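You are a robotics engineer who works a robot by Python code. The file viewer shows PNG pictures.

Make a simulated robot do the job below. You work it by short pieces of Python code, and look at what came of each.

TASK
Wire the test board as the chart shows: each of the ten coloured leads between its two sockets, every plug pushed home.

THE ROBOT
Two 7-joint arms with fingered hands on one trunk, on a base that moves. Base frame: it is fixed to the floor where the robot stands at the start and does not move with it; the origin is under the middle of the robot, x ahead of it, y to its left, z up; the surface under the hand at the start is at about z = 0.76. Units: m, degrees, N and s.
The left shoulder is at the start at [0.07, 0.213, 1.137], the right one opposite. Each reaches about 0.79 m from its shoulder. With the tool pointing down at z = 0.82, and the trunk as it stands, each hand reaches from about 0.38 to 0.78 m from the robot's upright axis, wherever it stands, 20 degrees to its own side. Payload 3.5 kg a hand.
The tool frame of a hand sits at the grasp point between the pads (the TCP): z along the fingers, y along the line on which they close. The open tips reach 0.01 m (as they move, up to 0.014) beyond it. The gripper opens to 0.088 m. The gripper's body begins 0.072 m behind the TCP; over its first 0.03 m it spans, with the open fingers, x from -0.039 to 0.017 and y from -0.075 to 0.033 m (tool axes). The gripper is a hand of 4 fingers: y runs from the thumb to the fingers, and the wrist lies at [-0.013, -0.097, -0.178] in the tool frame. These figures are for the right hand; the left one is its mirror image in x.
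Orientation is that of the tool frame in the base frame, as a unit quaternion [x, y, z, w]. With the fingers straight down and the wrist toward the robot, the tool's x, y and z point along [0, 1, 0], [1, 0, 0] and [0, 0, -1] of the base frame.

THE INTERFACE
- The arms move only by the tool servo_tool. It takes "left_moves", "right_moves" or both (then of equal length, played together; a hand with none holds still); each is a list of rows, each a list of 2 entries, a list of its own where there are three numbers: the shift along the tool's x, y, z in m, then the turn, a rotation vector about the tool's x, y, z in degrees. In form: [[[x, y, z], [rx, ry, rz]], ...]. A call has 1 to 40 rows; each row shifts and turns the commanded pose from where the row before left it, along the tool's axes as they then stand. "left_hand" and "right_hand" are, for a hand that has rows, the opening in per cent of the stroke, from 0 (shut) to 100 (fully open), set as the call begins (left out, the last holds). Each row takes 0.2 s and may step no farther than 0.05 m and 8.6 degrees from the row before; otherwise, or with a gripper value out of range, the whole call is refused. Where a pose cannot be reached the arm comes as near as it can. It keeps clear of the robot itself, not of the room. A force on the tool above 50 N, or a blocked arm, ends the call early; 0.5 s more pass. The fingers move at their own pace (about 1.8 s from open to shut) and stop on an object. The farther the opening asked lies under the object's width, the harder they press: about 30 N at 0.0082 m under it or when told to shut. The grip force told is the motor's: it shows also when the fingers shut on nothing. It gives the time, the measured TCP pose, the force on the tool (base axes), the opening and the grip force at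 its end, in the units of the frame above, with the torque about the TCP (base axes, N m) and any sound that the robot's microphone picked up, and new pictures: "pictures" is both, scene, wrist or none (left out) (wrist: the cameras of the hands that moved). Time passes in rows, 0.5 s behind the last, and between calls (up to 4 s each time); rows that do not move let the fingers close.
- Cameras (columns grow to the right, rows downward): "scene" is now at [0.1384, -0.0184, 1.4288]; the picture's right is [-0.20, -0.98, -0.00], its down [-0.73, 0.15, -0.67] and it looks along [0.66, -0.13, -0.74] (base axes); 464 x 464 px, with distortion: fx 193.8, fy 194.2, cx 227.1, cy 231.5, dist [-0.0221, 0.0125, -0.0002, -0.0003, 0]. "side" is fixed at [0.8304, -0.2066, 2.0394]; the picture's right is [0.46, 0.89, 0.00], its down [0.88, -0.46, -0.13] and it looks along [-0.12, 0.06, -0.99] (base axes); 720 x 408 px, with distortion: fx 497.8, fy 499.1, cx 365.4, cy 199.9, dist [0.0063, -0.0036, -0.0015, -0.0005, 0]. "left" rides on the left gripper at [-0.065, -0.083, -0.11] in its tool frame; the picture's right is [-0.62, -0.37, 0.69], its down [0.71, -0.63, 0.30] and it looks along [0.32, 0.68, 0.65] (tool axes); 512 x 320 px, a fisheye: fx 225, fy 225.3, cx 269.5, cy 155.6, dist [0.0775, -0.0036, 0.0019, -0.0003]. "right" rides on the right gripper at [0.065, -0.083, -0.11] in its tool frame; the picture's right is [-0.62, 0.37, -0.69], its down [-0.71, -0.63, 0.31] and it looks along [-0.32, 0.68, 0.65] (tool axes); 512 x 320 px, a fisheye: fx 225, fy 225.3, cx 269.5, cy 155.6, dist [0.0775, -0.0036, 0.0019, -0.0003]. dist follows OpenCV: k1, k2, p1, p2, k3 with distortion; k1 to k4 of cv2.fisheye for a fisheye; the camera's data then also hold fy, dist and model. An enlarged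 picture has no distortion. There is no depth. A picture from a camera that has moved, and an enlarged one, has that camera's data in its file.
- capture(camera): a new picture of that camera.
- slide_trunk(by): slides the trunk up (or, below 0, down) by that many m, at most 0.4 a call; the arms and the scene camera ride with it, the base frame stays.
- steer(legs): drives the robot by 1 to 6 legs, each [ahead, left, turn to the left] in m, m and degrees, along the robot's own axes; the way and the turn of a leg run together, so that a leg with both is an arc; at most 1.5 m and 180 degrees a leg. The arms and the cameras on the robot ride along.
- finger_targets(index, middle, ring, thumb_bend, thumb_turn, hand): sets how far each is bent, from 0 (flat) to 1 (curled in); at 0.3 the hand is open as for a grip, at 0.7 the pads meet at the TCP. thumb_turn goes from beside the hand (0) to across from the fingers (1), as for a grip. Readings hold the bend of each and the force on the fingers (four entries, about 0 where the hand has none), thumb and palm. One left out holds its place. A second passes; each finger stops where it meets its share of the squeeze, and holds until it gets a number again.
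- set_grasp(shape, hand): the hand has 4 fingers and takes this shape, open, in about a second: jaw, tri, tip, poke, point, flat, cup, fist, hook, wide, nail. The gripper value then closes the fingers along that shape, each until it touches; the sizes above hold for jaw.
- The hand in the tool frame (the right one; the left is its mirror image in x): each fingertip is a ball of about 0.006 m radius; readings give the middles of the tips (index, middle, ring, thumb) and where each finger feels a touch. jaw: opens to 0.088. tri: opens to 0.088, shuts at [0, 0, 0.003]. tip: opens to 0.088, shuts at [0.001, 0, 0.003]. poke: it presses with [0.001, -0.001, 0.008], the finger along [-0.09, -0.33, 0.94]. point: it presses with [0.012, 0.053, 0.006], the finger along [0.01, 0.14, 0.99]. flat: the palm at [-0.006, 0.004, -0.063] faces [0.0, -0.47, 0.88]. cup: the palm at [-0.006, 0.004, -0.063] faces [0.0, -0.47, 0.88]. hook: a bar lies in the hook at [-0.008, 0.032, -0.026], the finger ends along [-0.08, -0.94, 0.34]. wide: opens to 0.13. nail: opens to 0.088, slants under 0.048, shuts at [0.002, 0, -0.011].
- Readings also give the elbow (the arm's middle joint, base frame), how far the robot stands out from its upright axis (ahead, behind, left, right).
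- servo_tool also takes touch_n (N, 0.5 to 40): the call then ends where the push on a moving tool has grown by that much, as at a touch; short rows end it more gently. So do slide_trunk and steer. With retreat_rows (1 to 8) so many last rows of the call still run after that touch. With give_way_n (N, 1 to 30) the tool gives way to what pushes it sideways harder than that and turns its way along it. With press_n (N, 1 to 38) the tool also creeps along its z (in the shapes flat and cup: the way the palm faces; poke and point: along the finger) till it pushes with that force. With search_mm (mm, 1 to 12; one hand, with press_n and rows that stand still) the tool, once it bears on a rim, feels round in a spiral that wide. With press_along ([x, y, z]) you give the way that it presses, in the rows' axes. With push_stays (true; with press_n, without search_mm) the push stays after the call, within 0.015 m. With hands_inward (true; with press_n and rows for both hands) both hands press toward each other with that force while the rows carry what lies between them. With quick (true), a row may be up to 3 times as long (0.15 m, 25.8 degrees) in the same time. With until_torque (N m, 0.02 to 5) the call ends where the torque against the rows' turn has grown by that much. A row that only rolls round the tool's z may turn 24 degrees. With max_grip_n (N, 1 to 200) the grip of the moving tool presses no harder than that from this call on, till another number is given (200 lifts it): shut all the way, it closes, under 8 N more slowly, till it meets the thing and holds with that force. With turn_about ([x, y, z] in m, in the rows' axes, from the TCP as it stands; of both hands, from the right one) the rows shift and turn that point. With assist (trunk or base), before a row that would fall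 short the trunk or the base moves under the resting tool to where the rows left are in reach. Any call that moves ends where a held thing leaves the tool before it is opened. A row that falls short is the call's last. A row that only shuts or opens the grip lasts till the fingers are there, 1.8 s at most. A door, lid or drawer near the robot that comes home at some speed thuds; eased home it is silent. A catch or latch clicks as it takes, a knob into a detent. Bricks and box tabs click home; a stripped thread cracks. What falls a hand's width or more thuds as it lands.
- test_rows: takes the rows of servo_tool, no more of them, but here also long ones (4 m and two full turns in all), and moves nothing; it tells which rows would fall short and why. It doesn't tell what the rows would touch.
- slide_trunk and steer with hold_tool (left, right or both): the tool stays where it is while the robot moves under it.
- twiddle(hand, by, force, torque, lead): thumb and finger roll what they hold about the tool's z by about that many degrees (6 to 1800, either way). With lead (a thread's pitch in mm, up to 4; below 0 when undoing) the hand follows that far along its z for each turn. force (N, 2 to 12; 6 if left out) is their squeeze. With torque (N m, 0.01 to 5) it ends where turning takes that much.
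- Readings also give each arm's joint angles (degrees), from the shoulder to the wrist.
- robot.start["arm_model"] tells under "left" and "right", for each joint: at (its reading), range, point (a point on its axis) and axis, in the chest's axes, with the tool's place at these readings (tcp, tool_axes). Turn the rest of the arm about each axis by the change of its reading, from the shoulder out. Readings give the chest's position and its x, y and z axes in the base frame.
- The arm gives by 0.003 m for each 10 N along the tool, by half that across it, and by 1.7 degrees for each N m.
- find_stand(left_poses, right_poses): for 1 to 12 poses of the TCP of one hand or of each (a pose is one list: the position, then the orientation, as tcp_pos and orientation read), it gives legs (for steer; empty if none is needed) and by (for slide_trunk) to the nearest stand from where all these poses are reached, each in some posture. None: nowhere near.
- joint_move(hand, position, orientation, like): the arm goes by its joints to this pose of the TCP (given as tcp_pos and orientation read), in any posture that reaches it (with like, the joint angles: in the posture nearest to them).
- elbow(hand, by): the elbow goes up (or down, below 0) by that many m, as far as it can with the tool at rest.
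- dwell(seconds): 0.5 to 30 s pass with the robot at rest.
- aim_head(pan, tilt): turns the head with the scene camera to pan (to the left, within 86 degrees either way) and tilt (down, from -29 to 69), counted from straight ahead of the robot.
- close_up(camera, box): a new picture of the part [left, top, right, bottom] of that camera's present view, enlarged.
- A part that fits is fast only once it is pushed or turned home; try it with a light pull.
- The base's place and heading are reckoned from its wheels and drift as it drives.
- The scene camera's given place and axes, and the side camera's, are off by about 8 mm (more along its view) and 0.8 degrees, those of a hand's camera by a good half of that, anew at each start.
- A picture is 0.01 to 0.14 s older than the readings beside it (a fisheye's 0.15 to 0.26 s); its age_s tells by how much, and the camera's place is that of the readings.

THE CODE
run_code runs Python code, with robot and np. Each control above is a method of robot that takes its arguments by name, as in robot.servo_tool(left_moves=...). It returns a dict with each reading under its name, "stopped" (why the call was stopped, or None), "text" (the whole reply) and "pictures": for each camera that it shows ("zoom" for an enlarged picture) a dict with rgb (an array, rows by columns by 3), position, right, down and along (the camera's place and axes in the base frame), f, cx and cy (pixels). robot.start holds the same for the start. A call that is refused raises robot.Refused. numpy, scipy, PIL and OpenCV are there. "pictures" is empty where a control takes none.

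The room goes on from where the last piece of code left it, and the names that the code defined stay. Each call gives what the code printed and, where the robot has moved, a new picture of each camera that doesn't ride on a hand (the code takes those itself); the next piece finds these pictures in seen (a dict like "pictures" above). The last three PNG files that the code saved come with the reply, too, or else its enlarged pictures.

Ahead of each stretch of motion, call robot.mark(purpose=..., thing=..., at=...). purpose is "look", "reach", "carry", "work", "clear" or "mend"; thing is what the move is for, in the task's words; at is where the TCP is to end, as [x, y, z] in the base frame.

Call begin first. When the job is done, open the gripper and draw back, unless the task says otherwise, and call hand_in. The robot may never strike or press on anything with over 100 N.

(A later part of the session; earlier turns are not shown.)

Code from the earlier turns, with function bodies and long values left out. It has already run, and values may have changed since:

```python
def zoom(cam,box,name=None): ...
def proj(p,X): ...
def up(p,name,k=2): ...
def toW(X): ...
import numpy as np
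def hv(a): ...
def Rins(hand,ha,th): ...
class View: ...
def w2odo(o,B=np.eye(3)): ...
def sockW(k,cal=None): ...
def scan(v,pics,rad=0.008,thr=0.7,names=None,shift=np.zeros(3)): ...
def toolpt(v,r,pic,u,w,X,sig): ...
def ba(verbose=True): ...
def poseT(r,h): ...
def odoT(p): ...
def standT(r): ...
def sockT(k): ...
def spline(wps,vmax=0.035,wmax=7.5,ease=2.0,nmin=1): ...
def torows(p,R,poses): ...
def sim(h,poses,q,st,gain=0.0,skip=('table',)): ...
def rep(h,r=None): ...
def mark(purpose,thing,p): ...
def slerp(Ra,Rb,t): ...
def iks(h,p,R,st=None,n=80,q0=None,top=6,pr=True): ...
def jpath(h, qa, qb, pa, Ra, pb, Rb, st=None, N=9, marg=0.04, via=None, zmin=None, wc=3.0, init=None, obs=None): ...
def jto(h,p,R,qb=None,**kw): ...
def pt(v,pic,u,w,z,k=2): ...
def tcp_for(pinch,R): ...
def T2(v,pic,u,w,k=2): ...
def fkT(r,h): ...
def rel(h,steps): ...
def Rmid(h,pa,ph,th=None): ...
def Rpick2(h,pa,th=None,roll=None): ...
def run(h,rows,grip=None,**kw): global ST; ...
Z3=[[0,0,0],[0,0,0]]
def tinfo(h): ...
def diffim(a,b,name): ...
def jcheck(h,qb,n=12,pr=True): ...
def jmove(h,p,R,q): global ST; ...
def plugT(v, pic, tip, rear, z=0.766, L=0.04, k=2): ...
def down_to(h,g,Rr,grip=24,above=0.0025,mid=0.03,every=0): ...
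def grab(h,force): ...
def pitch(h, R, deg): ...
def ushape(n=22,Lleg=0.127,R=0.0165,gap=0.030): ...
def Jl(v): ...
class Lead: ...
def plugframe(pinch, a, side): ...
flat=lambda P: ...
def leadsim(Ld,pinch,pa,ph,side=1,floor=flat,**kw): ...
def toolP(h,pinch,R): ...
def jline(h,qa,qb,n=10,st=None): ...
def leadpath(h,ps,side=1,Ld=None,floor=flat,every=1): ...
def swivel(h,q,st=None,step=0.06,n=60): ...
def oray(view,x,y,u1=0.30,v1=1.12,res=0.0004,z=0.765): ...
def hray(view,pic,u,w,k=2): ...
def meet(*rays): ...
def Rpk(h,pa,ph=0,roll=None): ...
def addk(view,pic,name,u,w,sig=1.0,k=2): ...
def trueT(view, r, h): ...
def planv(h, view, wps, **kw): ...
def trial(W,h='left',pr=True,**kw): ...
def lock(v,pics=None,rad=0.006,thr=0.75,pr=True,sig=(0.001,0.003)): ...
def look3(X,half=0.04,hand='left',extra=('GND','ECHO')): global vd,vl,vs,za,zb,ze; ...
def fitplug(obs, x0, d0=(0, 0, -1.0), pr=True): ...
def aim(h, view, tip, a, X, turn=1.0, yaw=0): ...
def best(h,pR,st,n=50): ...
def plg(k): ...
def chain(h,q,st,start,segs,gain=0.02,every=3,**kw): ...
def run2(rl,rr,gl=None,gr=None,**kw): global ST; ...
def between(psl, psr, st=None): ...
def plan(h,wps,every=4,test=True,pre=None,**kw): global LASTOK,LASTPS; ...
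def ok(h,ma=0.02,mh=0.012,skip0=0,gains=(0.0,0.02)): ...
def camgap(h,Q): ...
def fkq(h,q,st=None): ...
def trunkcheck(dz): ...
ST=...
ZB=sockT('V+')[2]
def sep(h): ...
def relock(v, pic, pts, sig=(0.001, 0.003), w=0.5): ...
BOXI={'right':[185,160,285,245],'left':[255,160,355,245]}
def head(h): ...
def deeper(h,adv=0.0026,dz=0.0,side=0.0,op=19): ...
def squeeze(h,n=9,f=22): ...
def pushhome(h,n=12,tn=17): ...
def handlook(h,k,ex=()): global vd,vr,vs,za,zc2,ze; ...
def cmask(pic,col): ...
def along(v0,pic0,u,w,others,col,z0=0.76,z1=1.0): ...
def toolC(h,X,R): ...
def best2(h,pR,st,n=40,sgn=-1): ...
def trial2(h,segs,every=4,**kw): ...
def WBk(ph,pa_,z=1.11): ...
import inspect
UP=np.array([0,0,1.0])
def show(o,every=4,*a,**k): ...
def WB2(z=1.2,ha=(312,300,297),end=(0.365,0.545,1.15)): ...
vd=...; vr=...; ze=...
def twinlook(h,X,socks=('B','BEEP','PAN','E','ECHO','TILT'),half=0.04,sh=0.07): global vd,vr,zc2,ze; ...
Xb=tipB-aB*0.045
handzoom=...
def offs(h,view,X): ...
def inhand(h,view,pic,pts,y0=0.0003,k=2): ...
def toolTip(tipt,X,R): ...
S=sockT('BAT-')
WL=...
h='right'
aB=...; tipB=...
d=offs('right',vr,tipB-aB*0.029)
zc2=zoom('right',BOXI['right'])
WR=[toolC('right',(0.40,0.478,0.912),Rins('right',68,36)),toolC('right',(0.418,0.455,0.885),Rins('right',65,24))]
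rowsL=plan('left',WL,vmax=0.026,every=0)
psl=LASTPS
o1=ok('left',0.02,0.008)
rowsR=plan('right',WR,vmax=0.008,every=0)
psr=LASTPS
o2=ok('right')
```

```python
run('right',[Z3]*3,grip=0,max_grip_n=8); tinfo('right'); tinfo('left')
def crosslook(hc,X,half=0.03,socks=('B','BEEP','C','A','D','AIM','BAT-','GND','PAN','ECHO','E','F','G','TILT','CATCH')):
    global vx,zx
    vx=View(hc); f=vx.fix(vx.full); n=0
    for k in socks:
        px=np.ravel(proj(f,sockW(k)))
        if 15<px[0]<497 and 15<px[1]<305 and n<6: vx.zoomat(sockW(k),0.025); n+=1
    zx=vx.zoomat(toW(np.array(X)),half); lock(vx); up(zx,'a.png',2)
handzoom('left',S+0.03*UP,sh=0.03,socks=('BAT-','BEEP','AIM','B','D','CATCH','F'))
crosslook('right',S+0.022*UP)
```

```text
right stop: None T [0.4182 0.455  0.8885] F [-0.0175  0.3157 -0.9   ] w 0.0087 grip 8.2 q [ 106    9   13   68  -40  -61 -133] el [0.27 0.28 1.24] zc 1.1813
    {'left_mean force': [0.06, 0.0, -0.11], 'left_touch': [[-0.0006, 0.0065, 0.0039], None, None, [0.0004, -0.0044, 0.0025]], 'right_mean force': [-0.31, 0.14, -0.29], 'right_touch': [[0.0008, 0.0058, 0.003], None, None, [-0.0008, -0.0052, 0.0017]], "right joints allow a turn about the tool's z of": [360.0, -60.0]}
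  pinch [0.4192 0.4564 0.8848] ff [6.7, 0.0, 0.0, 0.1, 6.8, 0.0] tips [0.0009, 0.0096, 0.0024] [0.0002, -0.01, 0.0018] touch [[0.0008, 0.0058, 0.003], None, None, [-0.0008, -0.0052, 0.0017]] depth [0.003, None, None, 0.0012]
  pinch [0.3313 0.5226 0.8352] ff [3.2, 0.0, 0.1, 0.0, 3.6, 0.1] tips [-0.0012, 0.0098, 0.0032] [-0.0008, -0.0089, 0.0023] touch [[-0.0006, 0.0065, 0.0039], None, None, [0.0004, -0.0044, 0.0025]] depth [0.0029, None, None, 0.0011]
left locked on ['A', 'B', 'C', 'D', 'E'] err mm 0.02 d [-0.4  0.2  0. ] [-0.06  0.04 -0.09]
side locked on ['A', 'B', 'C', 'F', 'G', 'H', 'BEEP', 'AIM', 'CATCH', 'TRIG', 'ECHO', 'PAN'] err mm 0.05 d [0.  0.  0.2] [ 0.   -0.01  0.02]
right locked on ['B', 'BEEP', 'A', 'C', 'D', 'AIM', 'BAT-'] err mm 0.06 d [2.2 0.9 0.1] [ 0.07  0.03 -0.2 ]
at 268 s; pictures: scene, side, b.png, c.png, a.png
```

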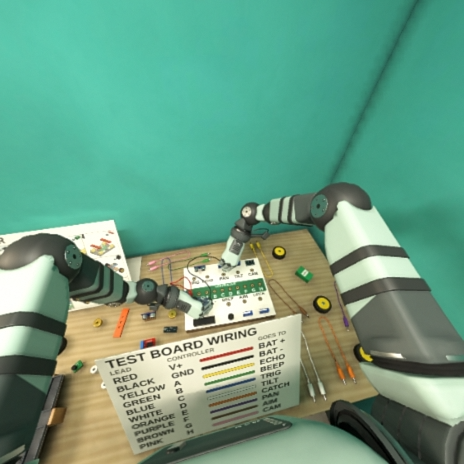

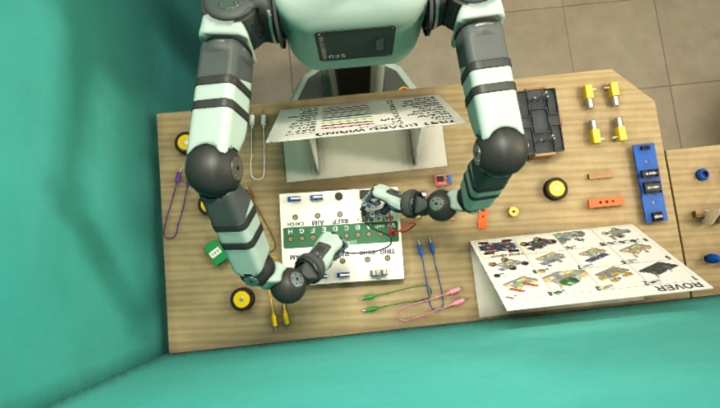

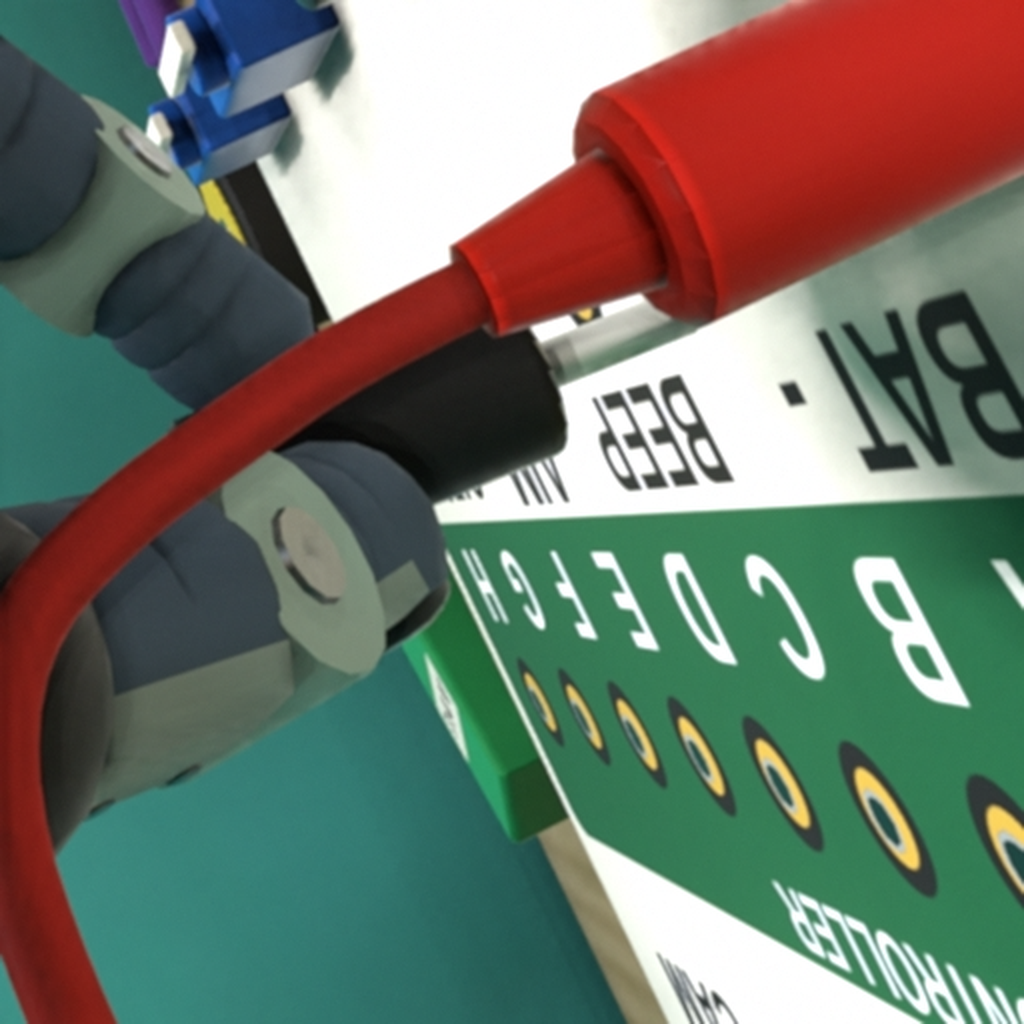

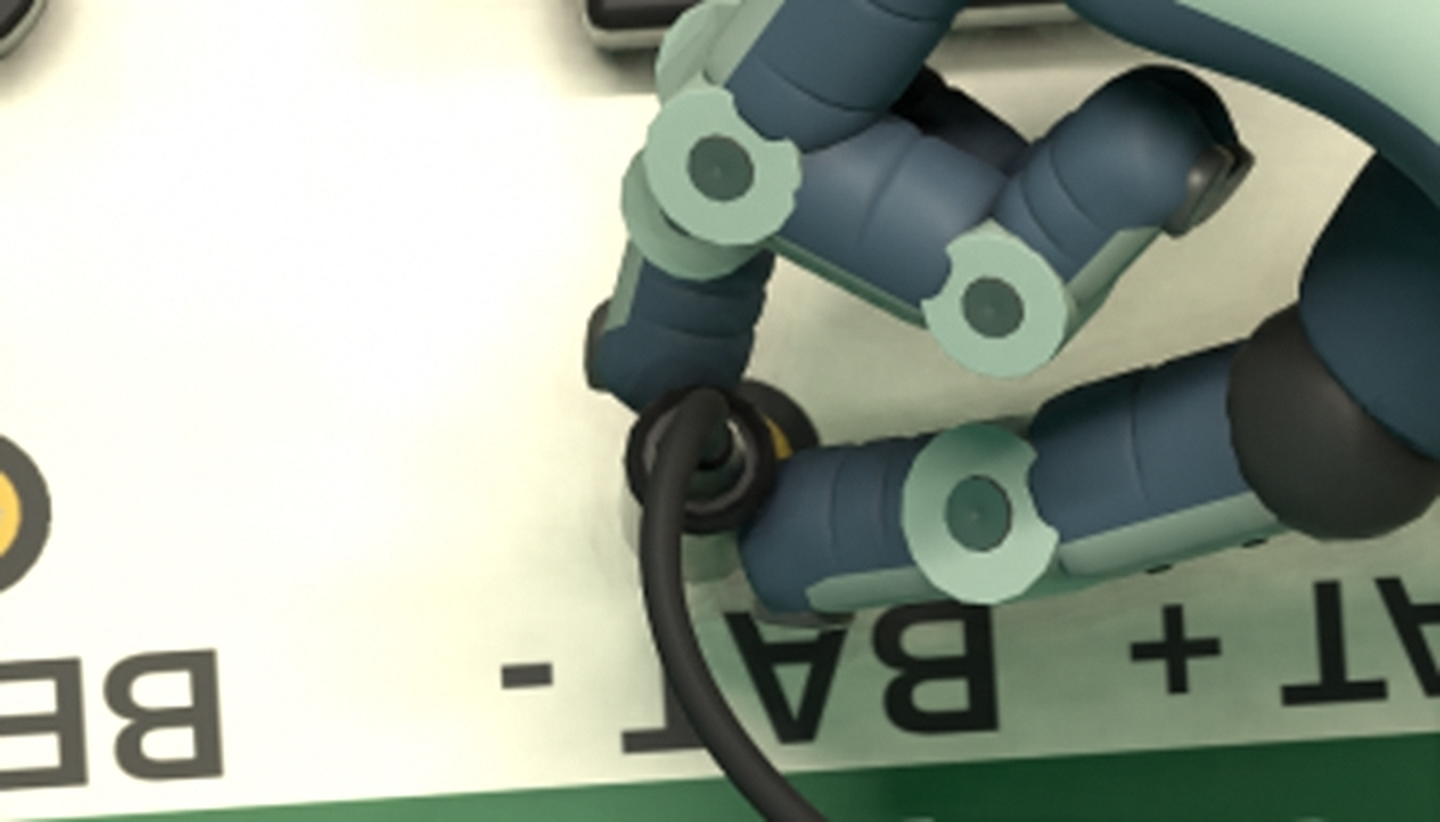

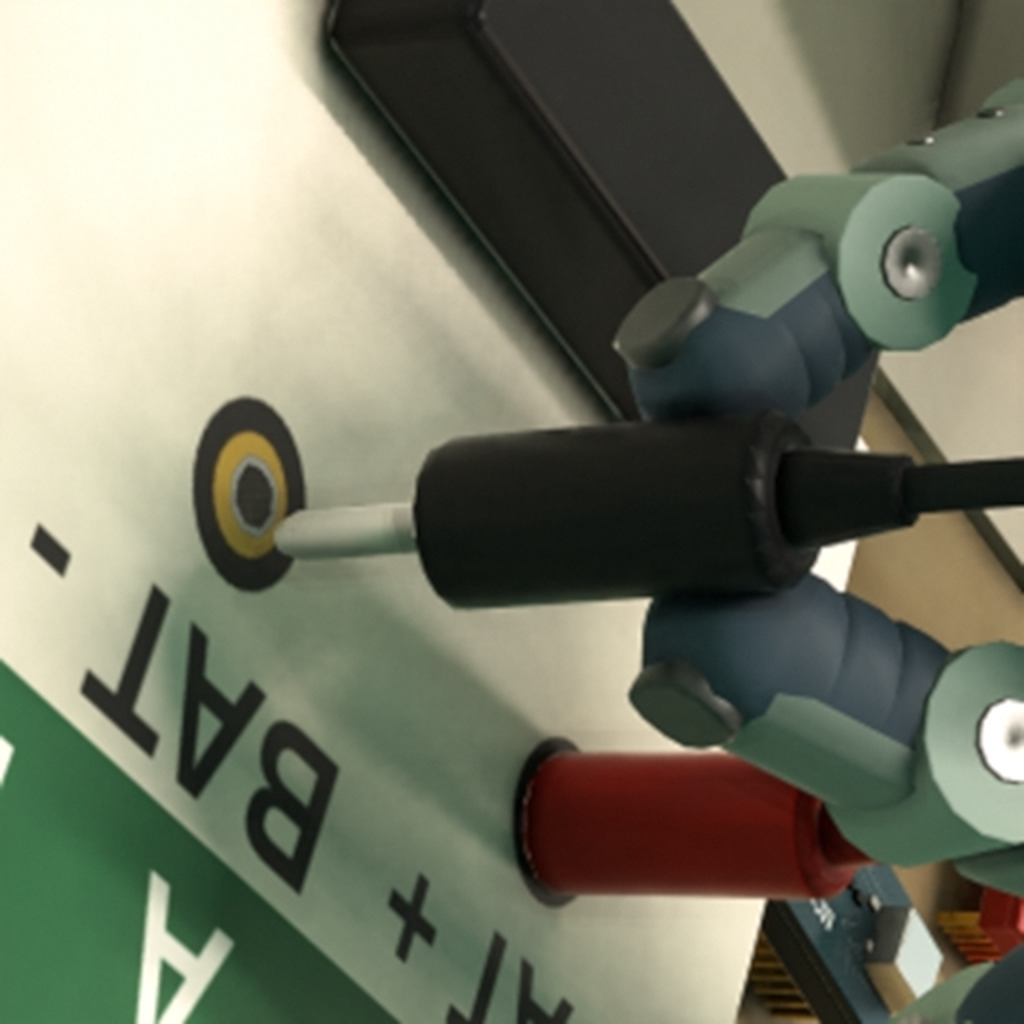

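```python
tp,aa=fitplug([(vx,zx,'tip',273,540),(vx,zx,'face',442,525),(vx,zx,'rear',785,497),(vx,zx,'boot',912,490),(vd,ze,'rear',703,458),(vr,zc2,'pin',575,353),(vr,zc2,'pin',655,322)],S+0.008*UP)
print(tp-S, pt(vx,zx,254,494,ZB+0.0008)-S)
```

```text
plug tip [0.3328 0.5198 0.8039] dir [ 0.038 -0.021 -0.999] tilt 2.5 heading -29 max res mm 1.04
[ 0.0048 -0.003   0.0064] [ 0.0004 -0.0006  0.0008]
at 268 s; pictures: none, as the robot has not moved
```

```python
tp2,aa2=fitplug([(vx,zx,'tip',273,540),(vx,zx,'face',442,525),(vx,zx,'rear',785,497),(vx,zx,'boot',912,490),(vd,ze,'rear',703,458)],S+0.008*UP); print(tp2-S)
d=S+np.array([0.0002,-0.0003,0.0035])-(tp+tp2)/2; print(d)
mark('carry','black lead to BAT-',poseT(ST,'left')[0]+d-0.008*UP)
run('left',rel('left',[(d[0]*0.6,d[1]*0.6,0),(d[0]*0.4,d[1]*0.4,d[2]*0.5),(0,0,d[2]*0.5)])+[Z3]*2); tinfo('left')
handzoom('left',S+0.03*UP,sh=0.03,socks=('BAT-','BEEP','AIM','B','D','CATCH','F'))
crosslook('right',S+0.022*UP)
```

```text
plug tip [0.3356 0.5169 0.8053] dir [ 0.095 -0.078 -0.992] tilt 7.0 heading -39 max res mm 0.24
[ 0.0075 -0.0059  0.0078]
[-0.006   0.0042 -0.0036]
left stop: None T [0.3229 0.5304 0.8356] F [0.8174 0.1085 0.3   ] w 0.0102 grip 5.0 q [ 101    4    1   96  -60  -16 -161] el [0.27 0.76 1.21] zc 1.1813
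    {'left_mean force': [0.19, -0.31, 0.22], 'left_touch': [[0.0002, 0.0052, 0.0035], None, None, [0.0006, -0.004, 0.0033]], 'right_mean force': [-0.18, -0.43, -0.17], 'right_touch': [[0.0013, 0.0065, 0.0032], None, None, [0.0003, -0.0047, 0.0018]], "left joints allow a turn about the tool's z of": [30.0, -200.0]}
  pinch [0.3248 0.5278 0.8332] ff [3.2, 0.1, 0.0, 0.0, 3.6, 0.0] tips [-0.0012, 0.0098, 0.0032] [-0.0008, -0.0089, 0.0023] touch [[0.0002, 0.0052, 0.0035], None, None, [0.0006, -0.004, 0.0033]] depth [0.002, None, None, 0.0014]
left locked on ['A', 'B', 'C', 'D', 'E'] err mm 0.02 d [ 0.6 -0.7  1. ] [-0.01 -0.05  0.02]
side locked on ['GND', 'A', 'B', 'C', 'F', 'G', 'H', 'BEEP', 'AIM', 'CATCH', 'TRIG', 'ECHO', 'PAN'] err mm 0.05 d [0.  0.  0.2] [ 0.   -0.01  0.02]
right locked on ['A', 'BEEP', 'B', 'C', 'D', 'AIM', 'BAT-'] err mm 0.05 d [2.3 0.9 0.2] [ 0.07  0.02 -0.2 ]
at 269 s; pictures: scene, side, b.png, c.png, a.png
```

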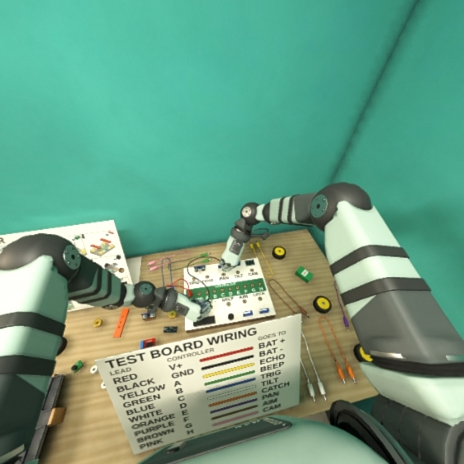

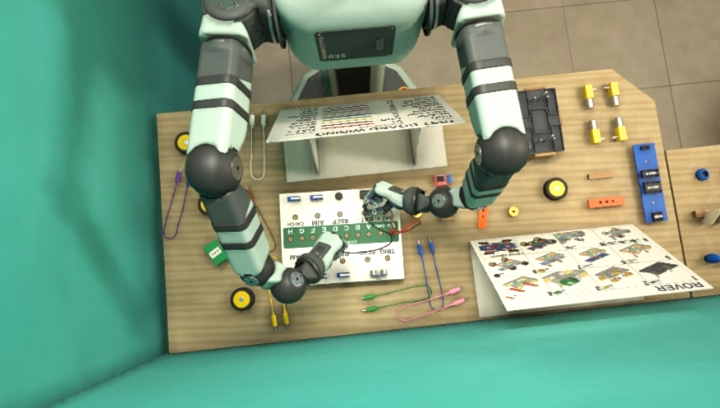

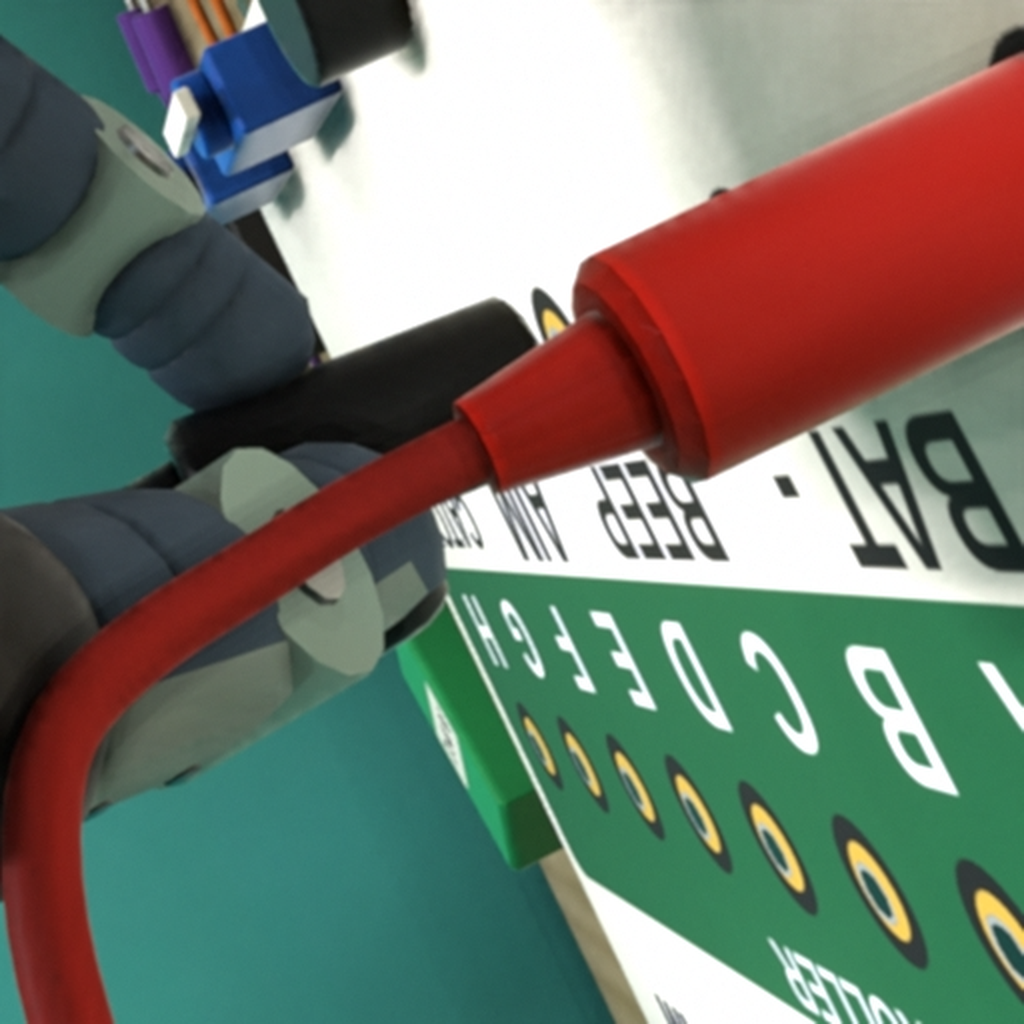

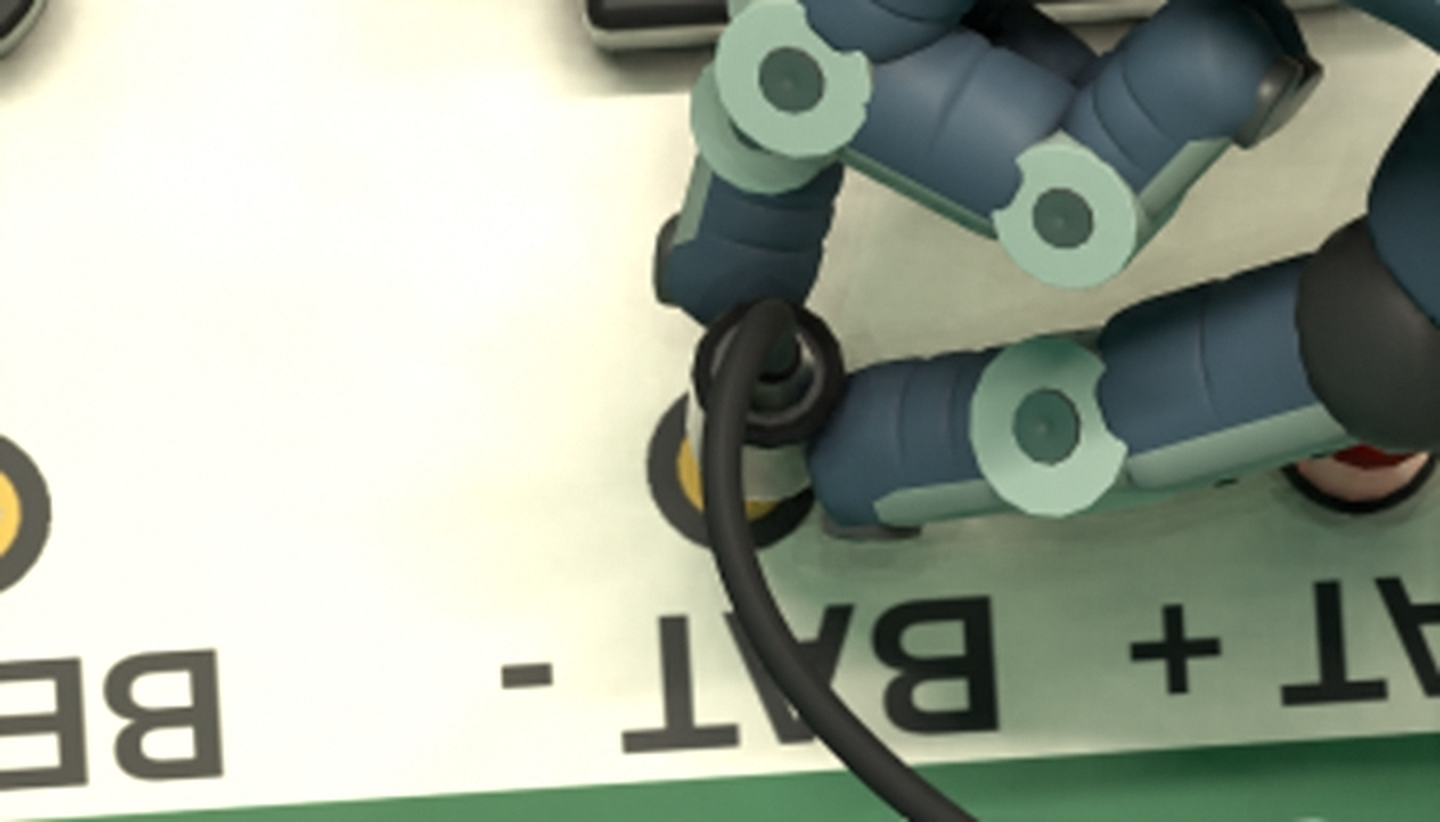

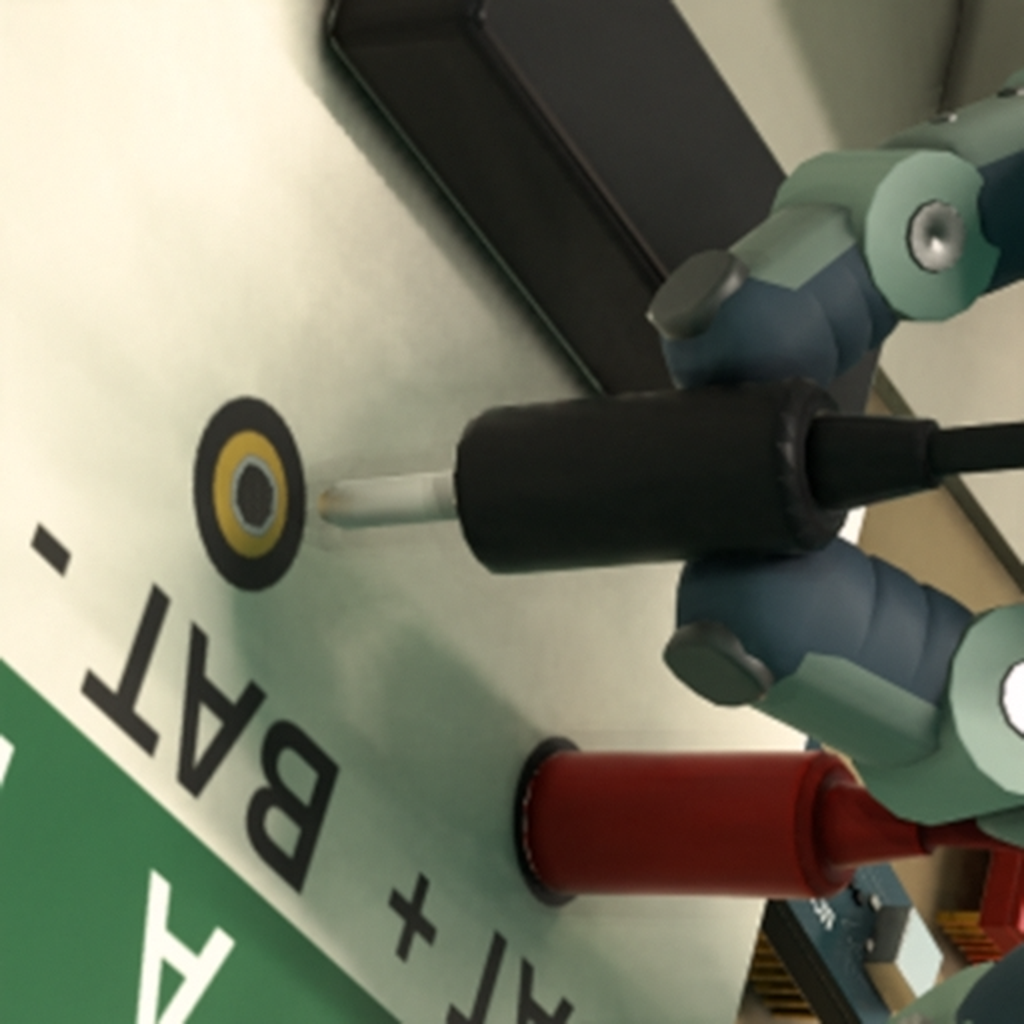

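```python
base=[(vx,zx,'tip',318,508),(vx,zx,'face',484,490),(vx,zx,'rear',815,463),(vx,zx,'boot',935,453),(vd,ze,'rear',769,372)]
for ex in ([],[(vd,ze,'face',758,429)],[(vr,zc2,'sil',330,361),(vr,zc2,'sil',485,300),(vr,zc2,'sil',200,412)]):
    tp,aa=fitplug(base+ex,S+0.005*UP); print(np.round((tp-S)*1000,1))
```

```text
plug tip [0.3292 0.5232 0.8033] dir [ 0.092 -0.063 -0.994] tilt 6.4 heading -34 max res mm 0.19
[1.1 0.4 5.8]
plug tip [0.3288 0.5239 0.8031] dir [ 0.084 -0.049 -0.995] tilt 5.6 heading -30 max res mm 0.26
[0.7 1.1 5.5]
plug tip [0.3282 0.5244 0.8027] dir [ 0.076 -0.043 -0.996] tilt 5.0 heading -29 max res mm 0.54
[0.1 1.6 5.2]
at 269 s; pictures: none, as the robot has not moved
```

```python
tp,aa=fitplug(base+[(vd,ze,'face',758,429)],S+0.005*UP)
def setin(h,view,tp,aa,S,turn=0.8,depth=0.0045,hover=0.003,tn=3):
    p0,R0=poseT(ST,h)
    w=aim(h,view,tp,aa,S+hover*UP,turn=turn)
    n=int(np.ceil((hover+depth)/0.0015))
    ps=[(p0+(w[0]-p0)*0.6,slerp(R0,w[1],0.6)),w,w]+[(w[0]-UP*(hover+depth)*(i+1)/n,w[1]) for i in range(n)]
    rows=torows(p0,R0,ps); print('move',np.round((w[0]-p0)*1000,1),len(rows))
    return rows,w
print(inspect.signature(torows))
rows,w=setin('left',vr,tp,aa,S); print(np.round(rows,4))
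```

```text
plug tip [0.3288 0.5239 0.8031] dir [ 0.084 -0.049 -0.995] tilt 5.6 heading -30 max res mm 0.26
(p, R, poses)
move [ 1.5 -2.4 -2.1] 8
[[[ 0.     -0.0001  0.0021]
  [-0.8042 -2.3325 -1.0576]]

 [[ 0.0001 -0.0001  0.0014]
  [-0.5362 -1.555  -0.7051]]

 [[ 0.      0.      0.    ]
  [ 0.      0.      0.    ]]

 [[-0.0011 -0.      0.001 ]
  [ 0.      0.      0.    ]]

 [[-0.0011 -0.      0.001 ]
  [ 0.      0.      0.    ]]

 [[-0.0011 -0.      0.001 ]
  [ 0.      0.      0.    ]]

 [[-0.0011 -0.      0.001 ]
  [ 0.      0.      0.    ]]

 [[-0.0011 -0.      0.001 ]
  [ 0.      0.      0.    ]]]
at 269 s; pictures: none, as the robot has not moved
```

```python
mark('work','black lead plug into BAT-',w[0]-0.0075*UP)
run('left',rows+[Z3],touch_n=3); tinfo('left'); tinfo('right')
handzoom('left',S+0.03*UP,sh=0.03,socks=('BAT-','BEEP','AIM','B','D','CATCH','F'))
crosslook('right',S+0.022*UP)
```

```text
left stop: stopped in row 9 (left hand): the force on the tool changed by as much as was asked; the commanded pose now lies on the row's line, as far along as the tool got T [0.3234 0.5296 0.8271] F [-0.0524  0.9472  0.8   ] w 0.0068 grip 4.9 q [ 100    3    2   93  -59  -19 -155] el [0.28 0.76 1.2 ] zc 1.1813
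    {'right_touch': [[0.0009, 0.006, 0.0031], None, None, [0.001, -0.0059, 0.0024]], "left joints allow a turn about the tool's z of": [30.0, -270.0], 'stopped in row 9 (left hand)': "the force on the tool changed by as much as was asked; the commanded pose now lies on the row's line, as far along as the tool got"}
  pinch [0.3252 0.5271 0.8245] ff [0.0, 0.1, 0.0, 0.1, 0.0, 0.0] tips [-0.0015, 0.006, 0.0025] [0.001, -0.0041, 0.0003] touch None depth None
  pinch [0.4192 0.4565 0.8848] ff [6.6, 0.1, 0.0, 0.0, 6.5, 0.1] tips [0.0009, 0.0096, 0.0024] [0.0006, -0.0096, 0.0026] touch [[0.0009, 0.006, 0.0031], None, None, [0.001, -0.0059, 0.0024]] depth [0.0032, None, None, 0.0026]
left locked on ['A', 'B', 'C'] err mm 0.01 d [ 0.  -0.5  0.6] [ 0.02 -0.03  0.01]
side locked on ['A', 'B', 'C', 'F', 'G', 'H', 'BEEP', 'AIM', 'CATCH', 'TRIG', 'ECHO', 'PAN'] err mm 0.05 d [0.  0.  0.2] [ 0.   -0.01  0.02]
right locked on ['A', 'B', 'BEEP', 'D', 'C', 'AIM'] err mm 0.04 d [2.4 1.1 0.2] [ 0.03  0.04 -0.16]
at 272 s; pictures: scene, side, b.png, c.png, a.png
```

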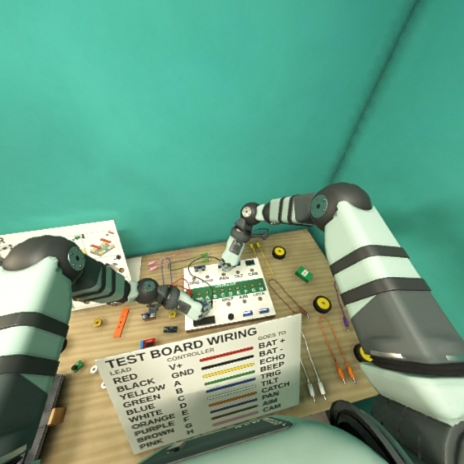

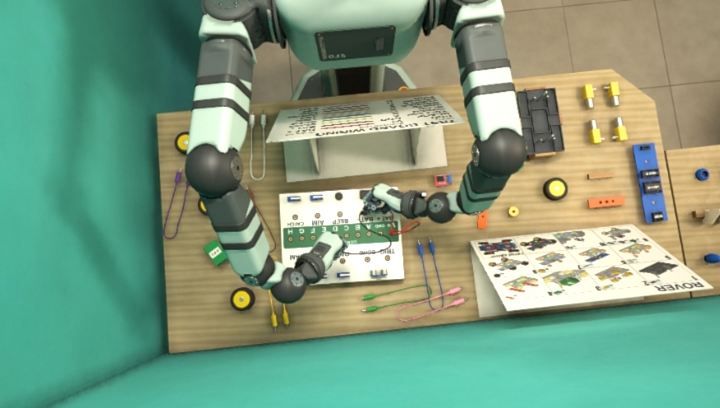

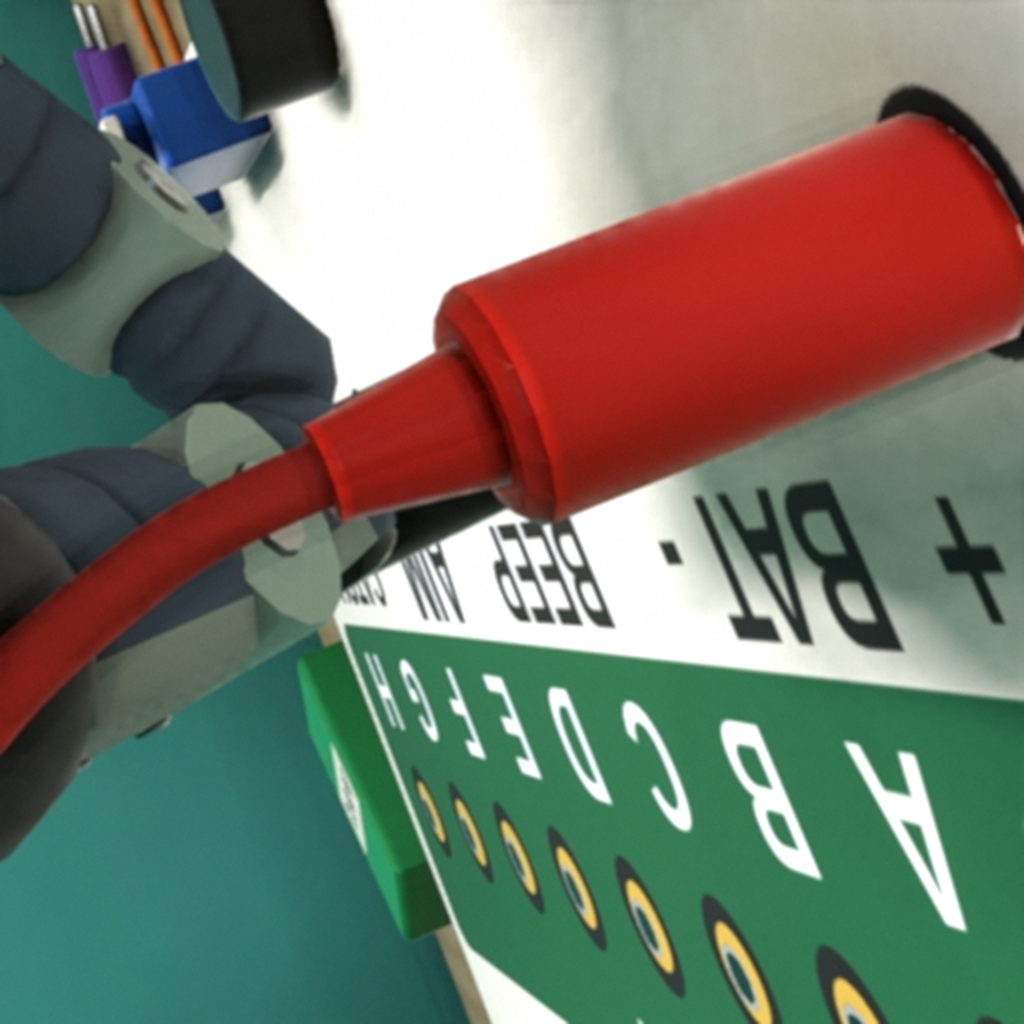

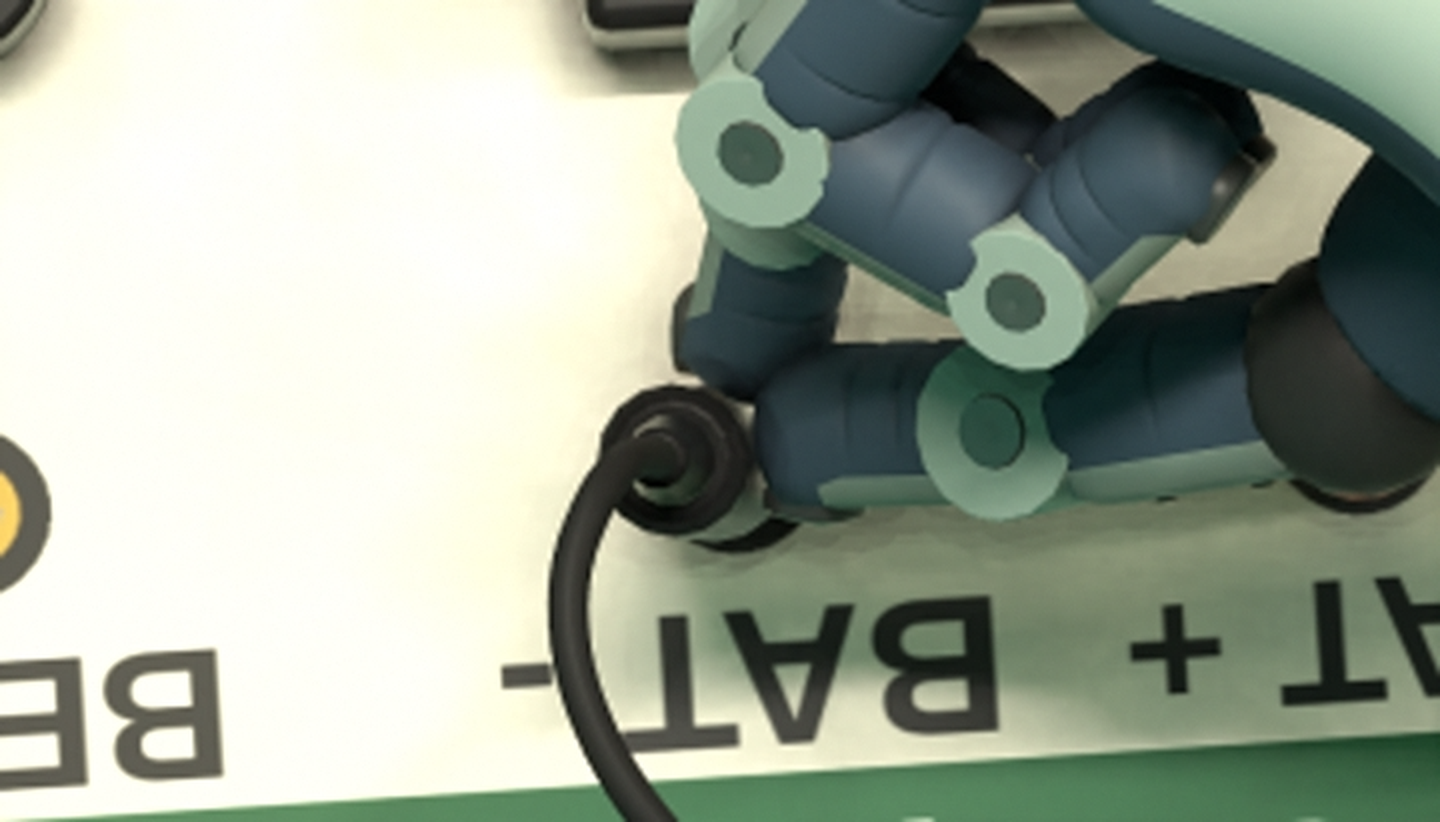

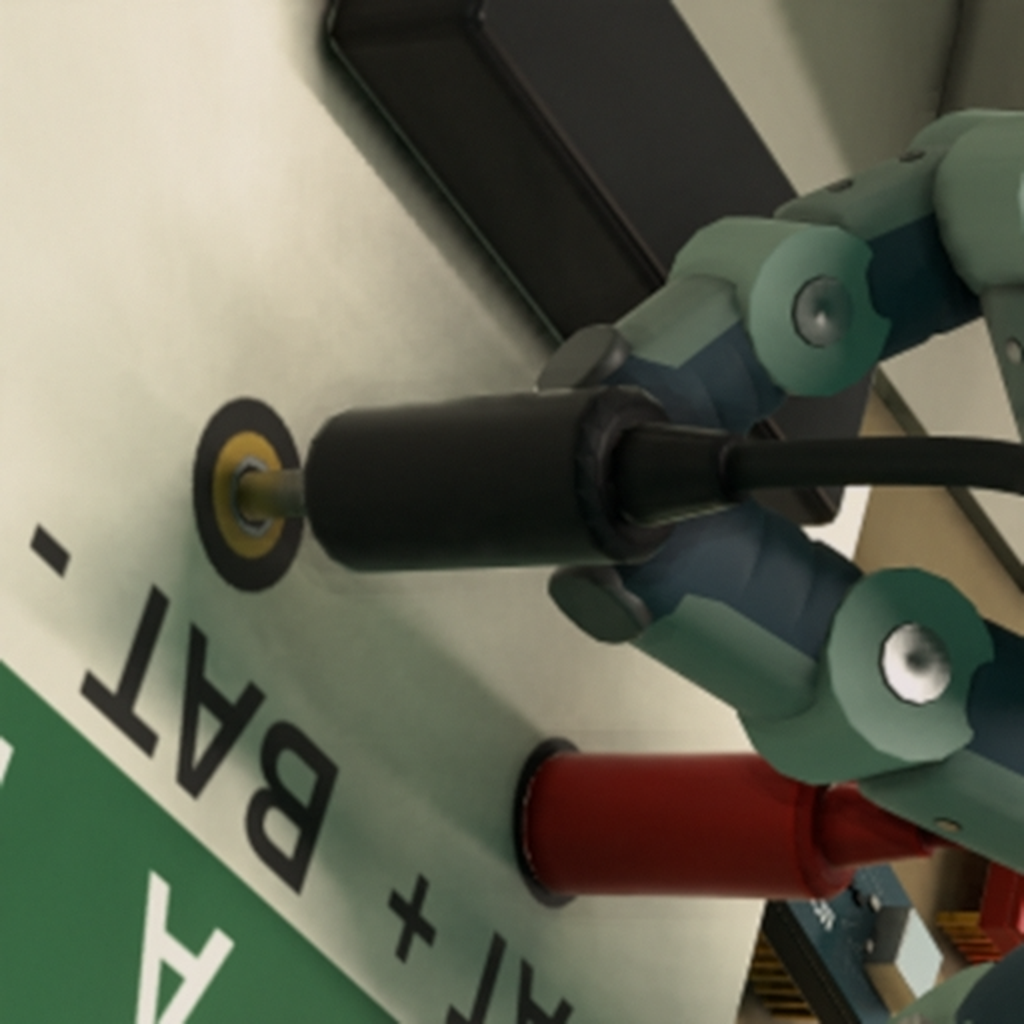

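```python
tp,aa=fitplug([(vx,zx,'face',338,492),(vx,zx,'rear',622,475),(vx,zx,'boot',735,470),(vx,zx,'pin',245,495),(vd,ze,'rear',676,461),(vd,ze,'boot',657,459)],S-0.004*UP); print((tp-S)*1000)
Xr=tp-aa*0.0385; print('rear',Xr, (Xr-S)*1000)
Xb=(tp-aa*0.0455); Xb[:2]=Xb[:2]*0.6+S[:2]*0.4
d=offs('left',vr,Xb)
mark('reach','black lead plug in BAT-',poseT(ST,'left')[0]+d)
run('left',[Z3]+rel('left',[(0,0,d[2]*0.35),(d[0]*0.2,d[1]*0.2,d[2]*0.4),(d[0]*0.5,d[1]*0.5,d[2]*0.25),(d[0]*0.3,d[1]*0.3,0)])+[Z3]*2,grip=21); tinfo('right')
handzoom('left',S+0.03*UP,sh=0.03,socks=('BAT-','BEEP','AIM','B','D','CATCH','F'))
crosslook('right',S+0.022*UP)
```

```text
plug tip [0.3279 0.5207 0.7939] dir [-0.079  0.083 -0.993] tilt 6.6 heading 134 max res mm 0.84
[-0.1524 -2.0829 -3.5993]
rear [0.331  0.5175 0.8322] [ 2.8826 -5.2783 34.6477]
tipcentre [0.3247 0.5279 0.8256] off fwd 10.2 left 0.6 up 13.5
left stop: None T [0.3306 0.5203 0.8397] F [-0.0368  0.093  -0.9   ] w 0.0195 grip 0.1 q [ 101    2    3   93  -58  -19 -153] el [0.28 0.75 1.21] zc 1.1813
    {'left_mean force': [0.01, -0.06, 0.05], 'right_mean force': [-0.1, -0.11, 0.12], 'right_touch': [[0.0014, 0.0064, 0.0039], None, None, [0.0012, -0.0058, 0.0023]], "left joints allow a turn about the tool's z of": [30.0, -190.0]}
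  pinch [0.4192 0.4565 0.8848] ff [6.7, 0.0, 0.0, 0.1, 6.7, 0.0] tips [0.0009, 0.0096, 0.0024] [0.0006, -0.0096, 0.0026] touch [[0.0014, 0.0064, 0.0039], None, None, [0.0012, -0.0058, 0.0023]] depth [0.0041, None, None, 0.0026]
left locked on ['A', 'B', 'D', 'E', 'C'] err mm 0.01 d [ 0.  -0.3  0.9] [-0.09  0.01  0.  ]
side locked on ['GND', 'A', 'B', 'C', 'F', 'G', 'H', 'BEEP', 'AIM', 'CATCH', 'TRIG', 'ECHO', 'PAN'] err mm 0.05 d [0.  0.  0.2] [ 0.   -0.01  0.02]
right locked on ['A', 'B', 'BEEP', 'C', 'D', 'AIM'] err mm 0.03 d [2.4 1.  0.3] [ 0.02  0.03 -0.15]
at 274 s; pictures: scene, side, b.png, c.png, a.png
```

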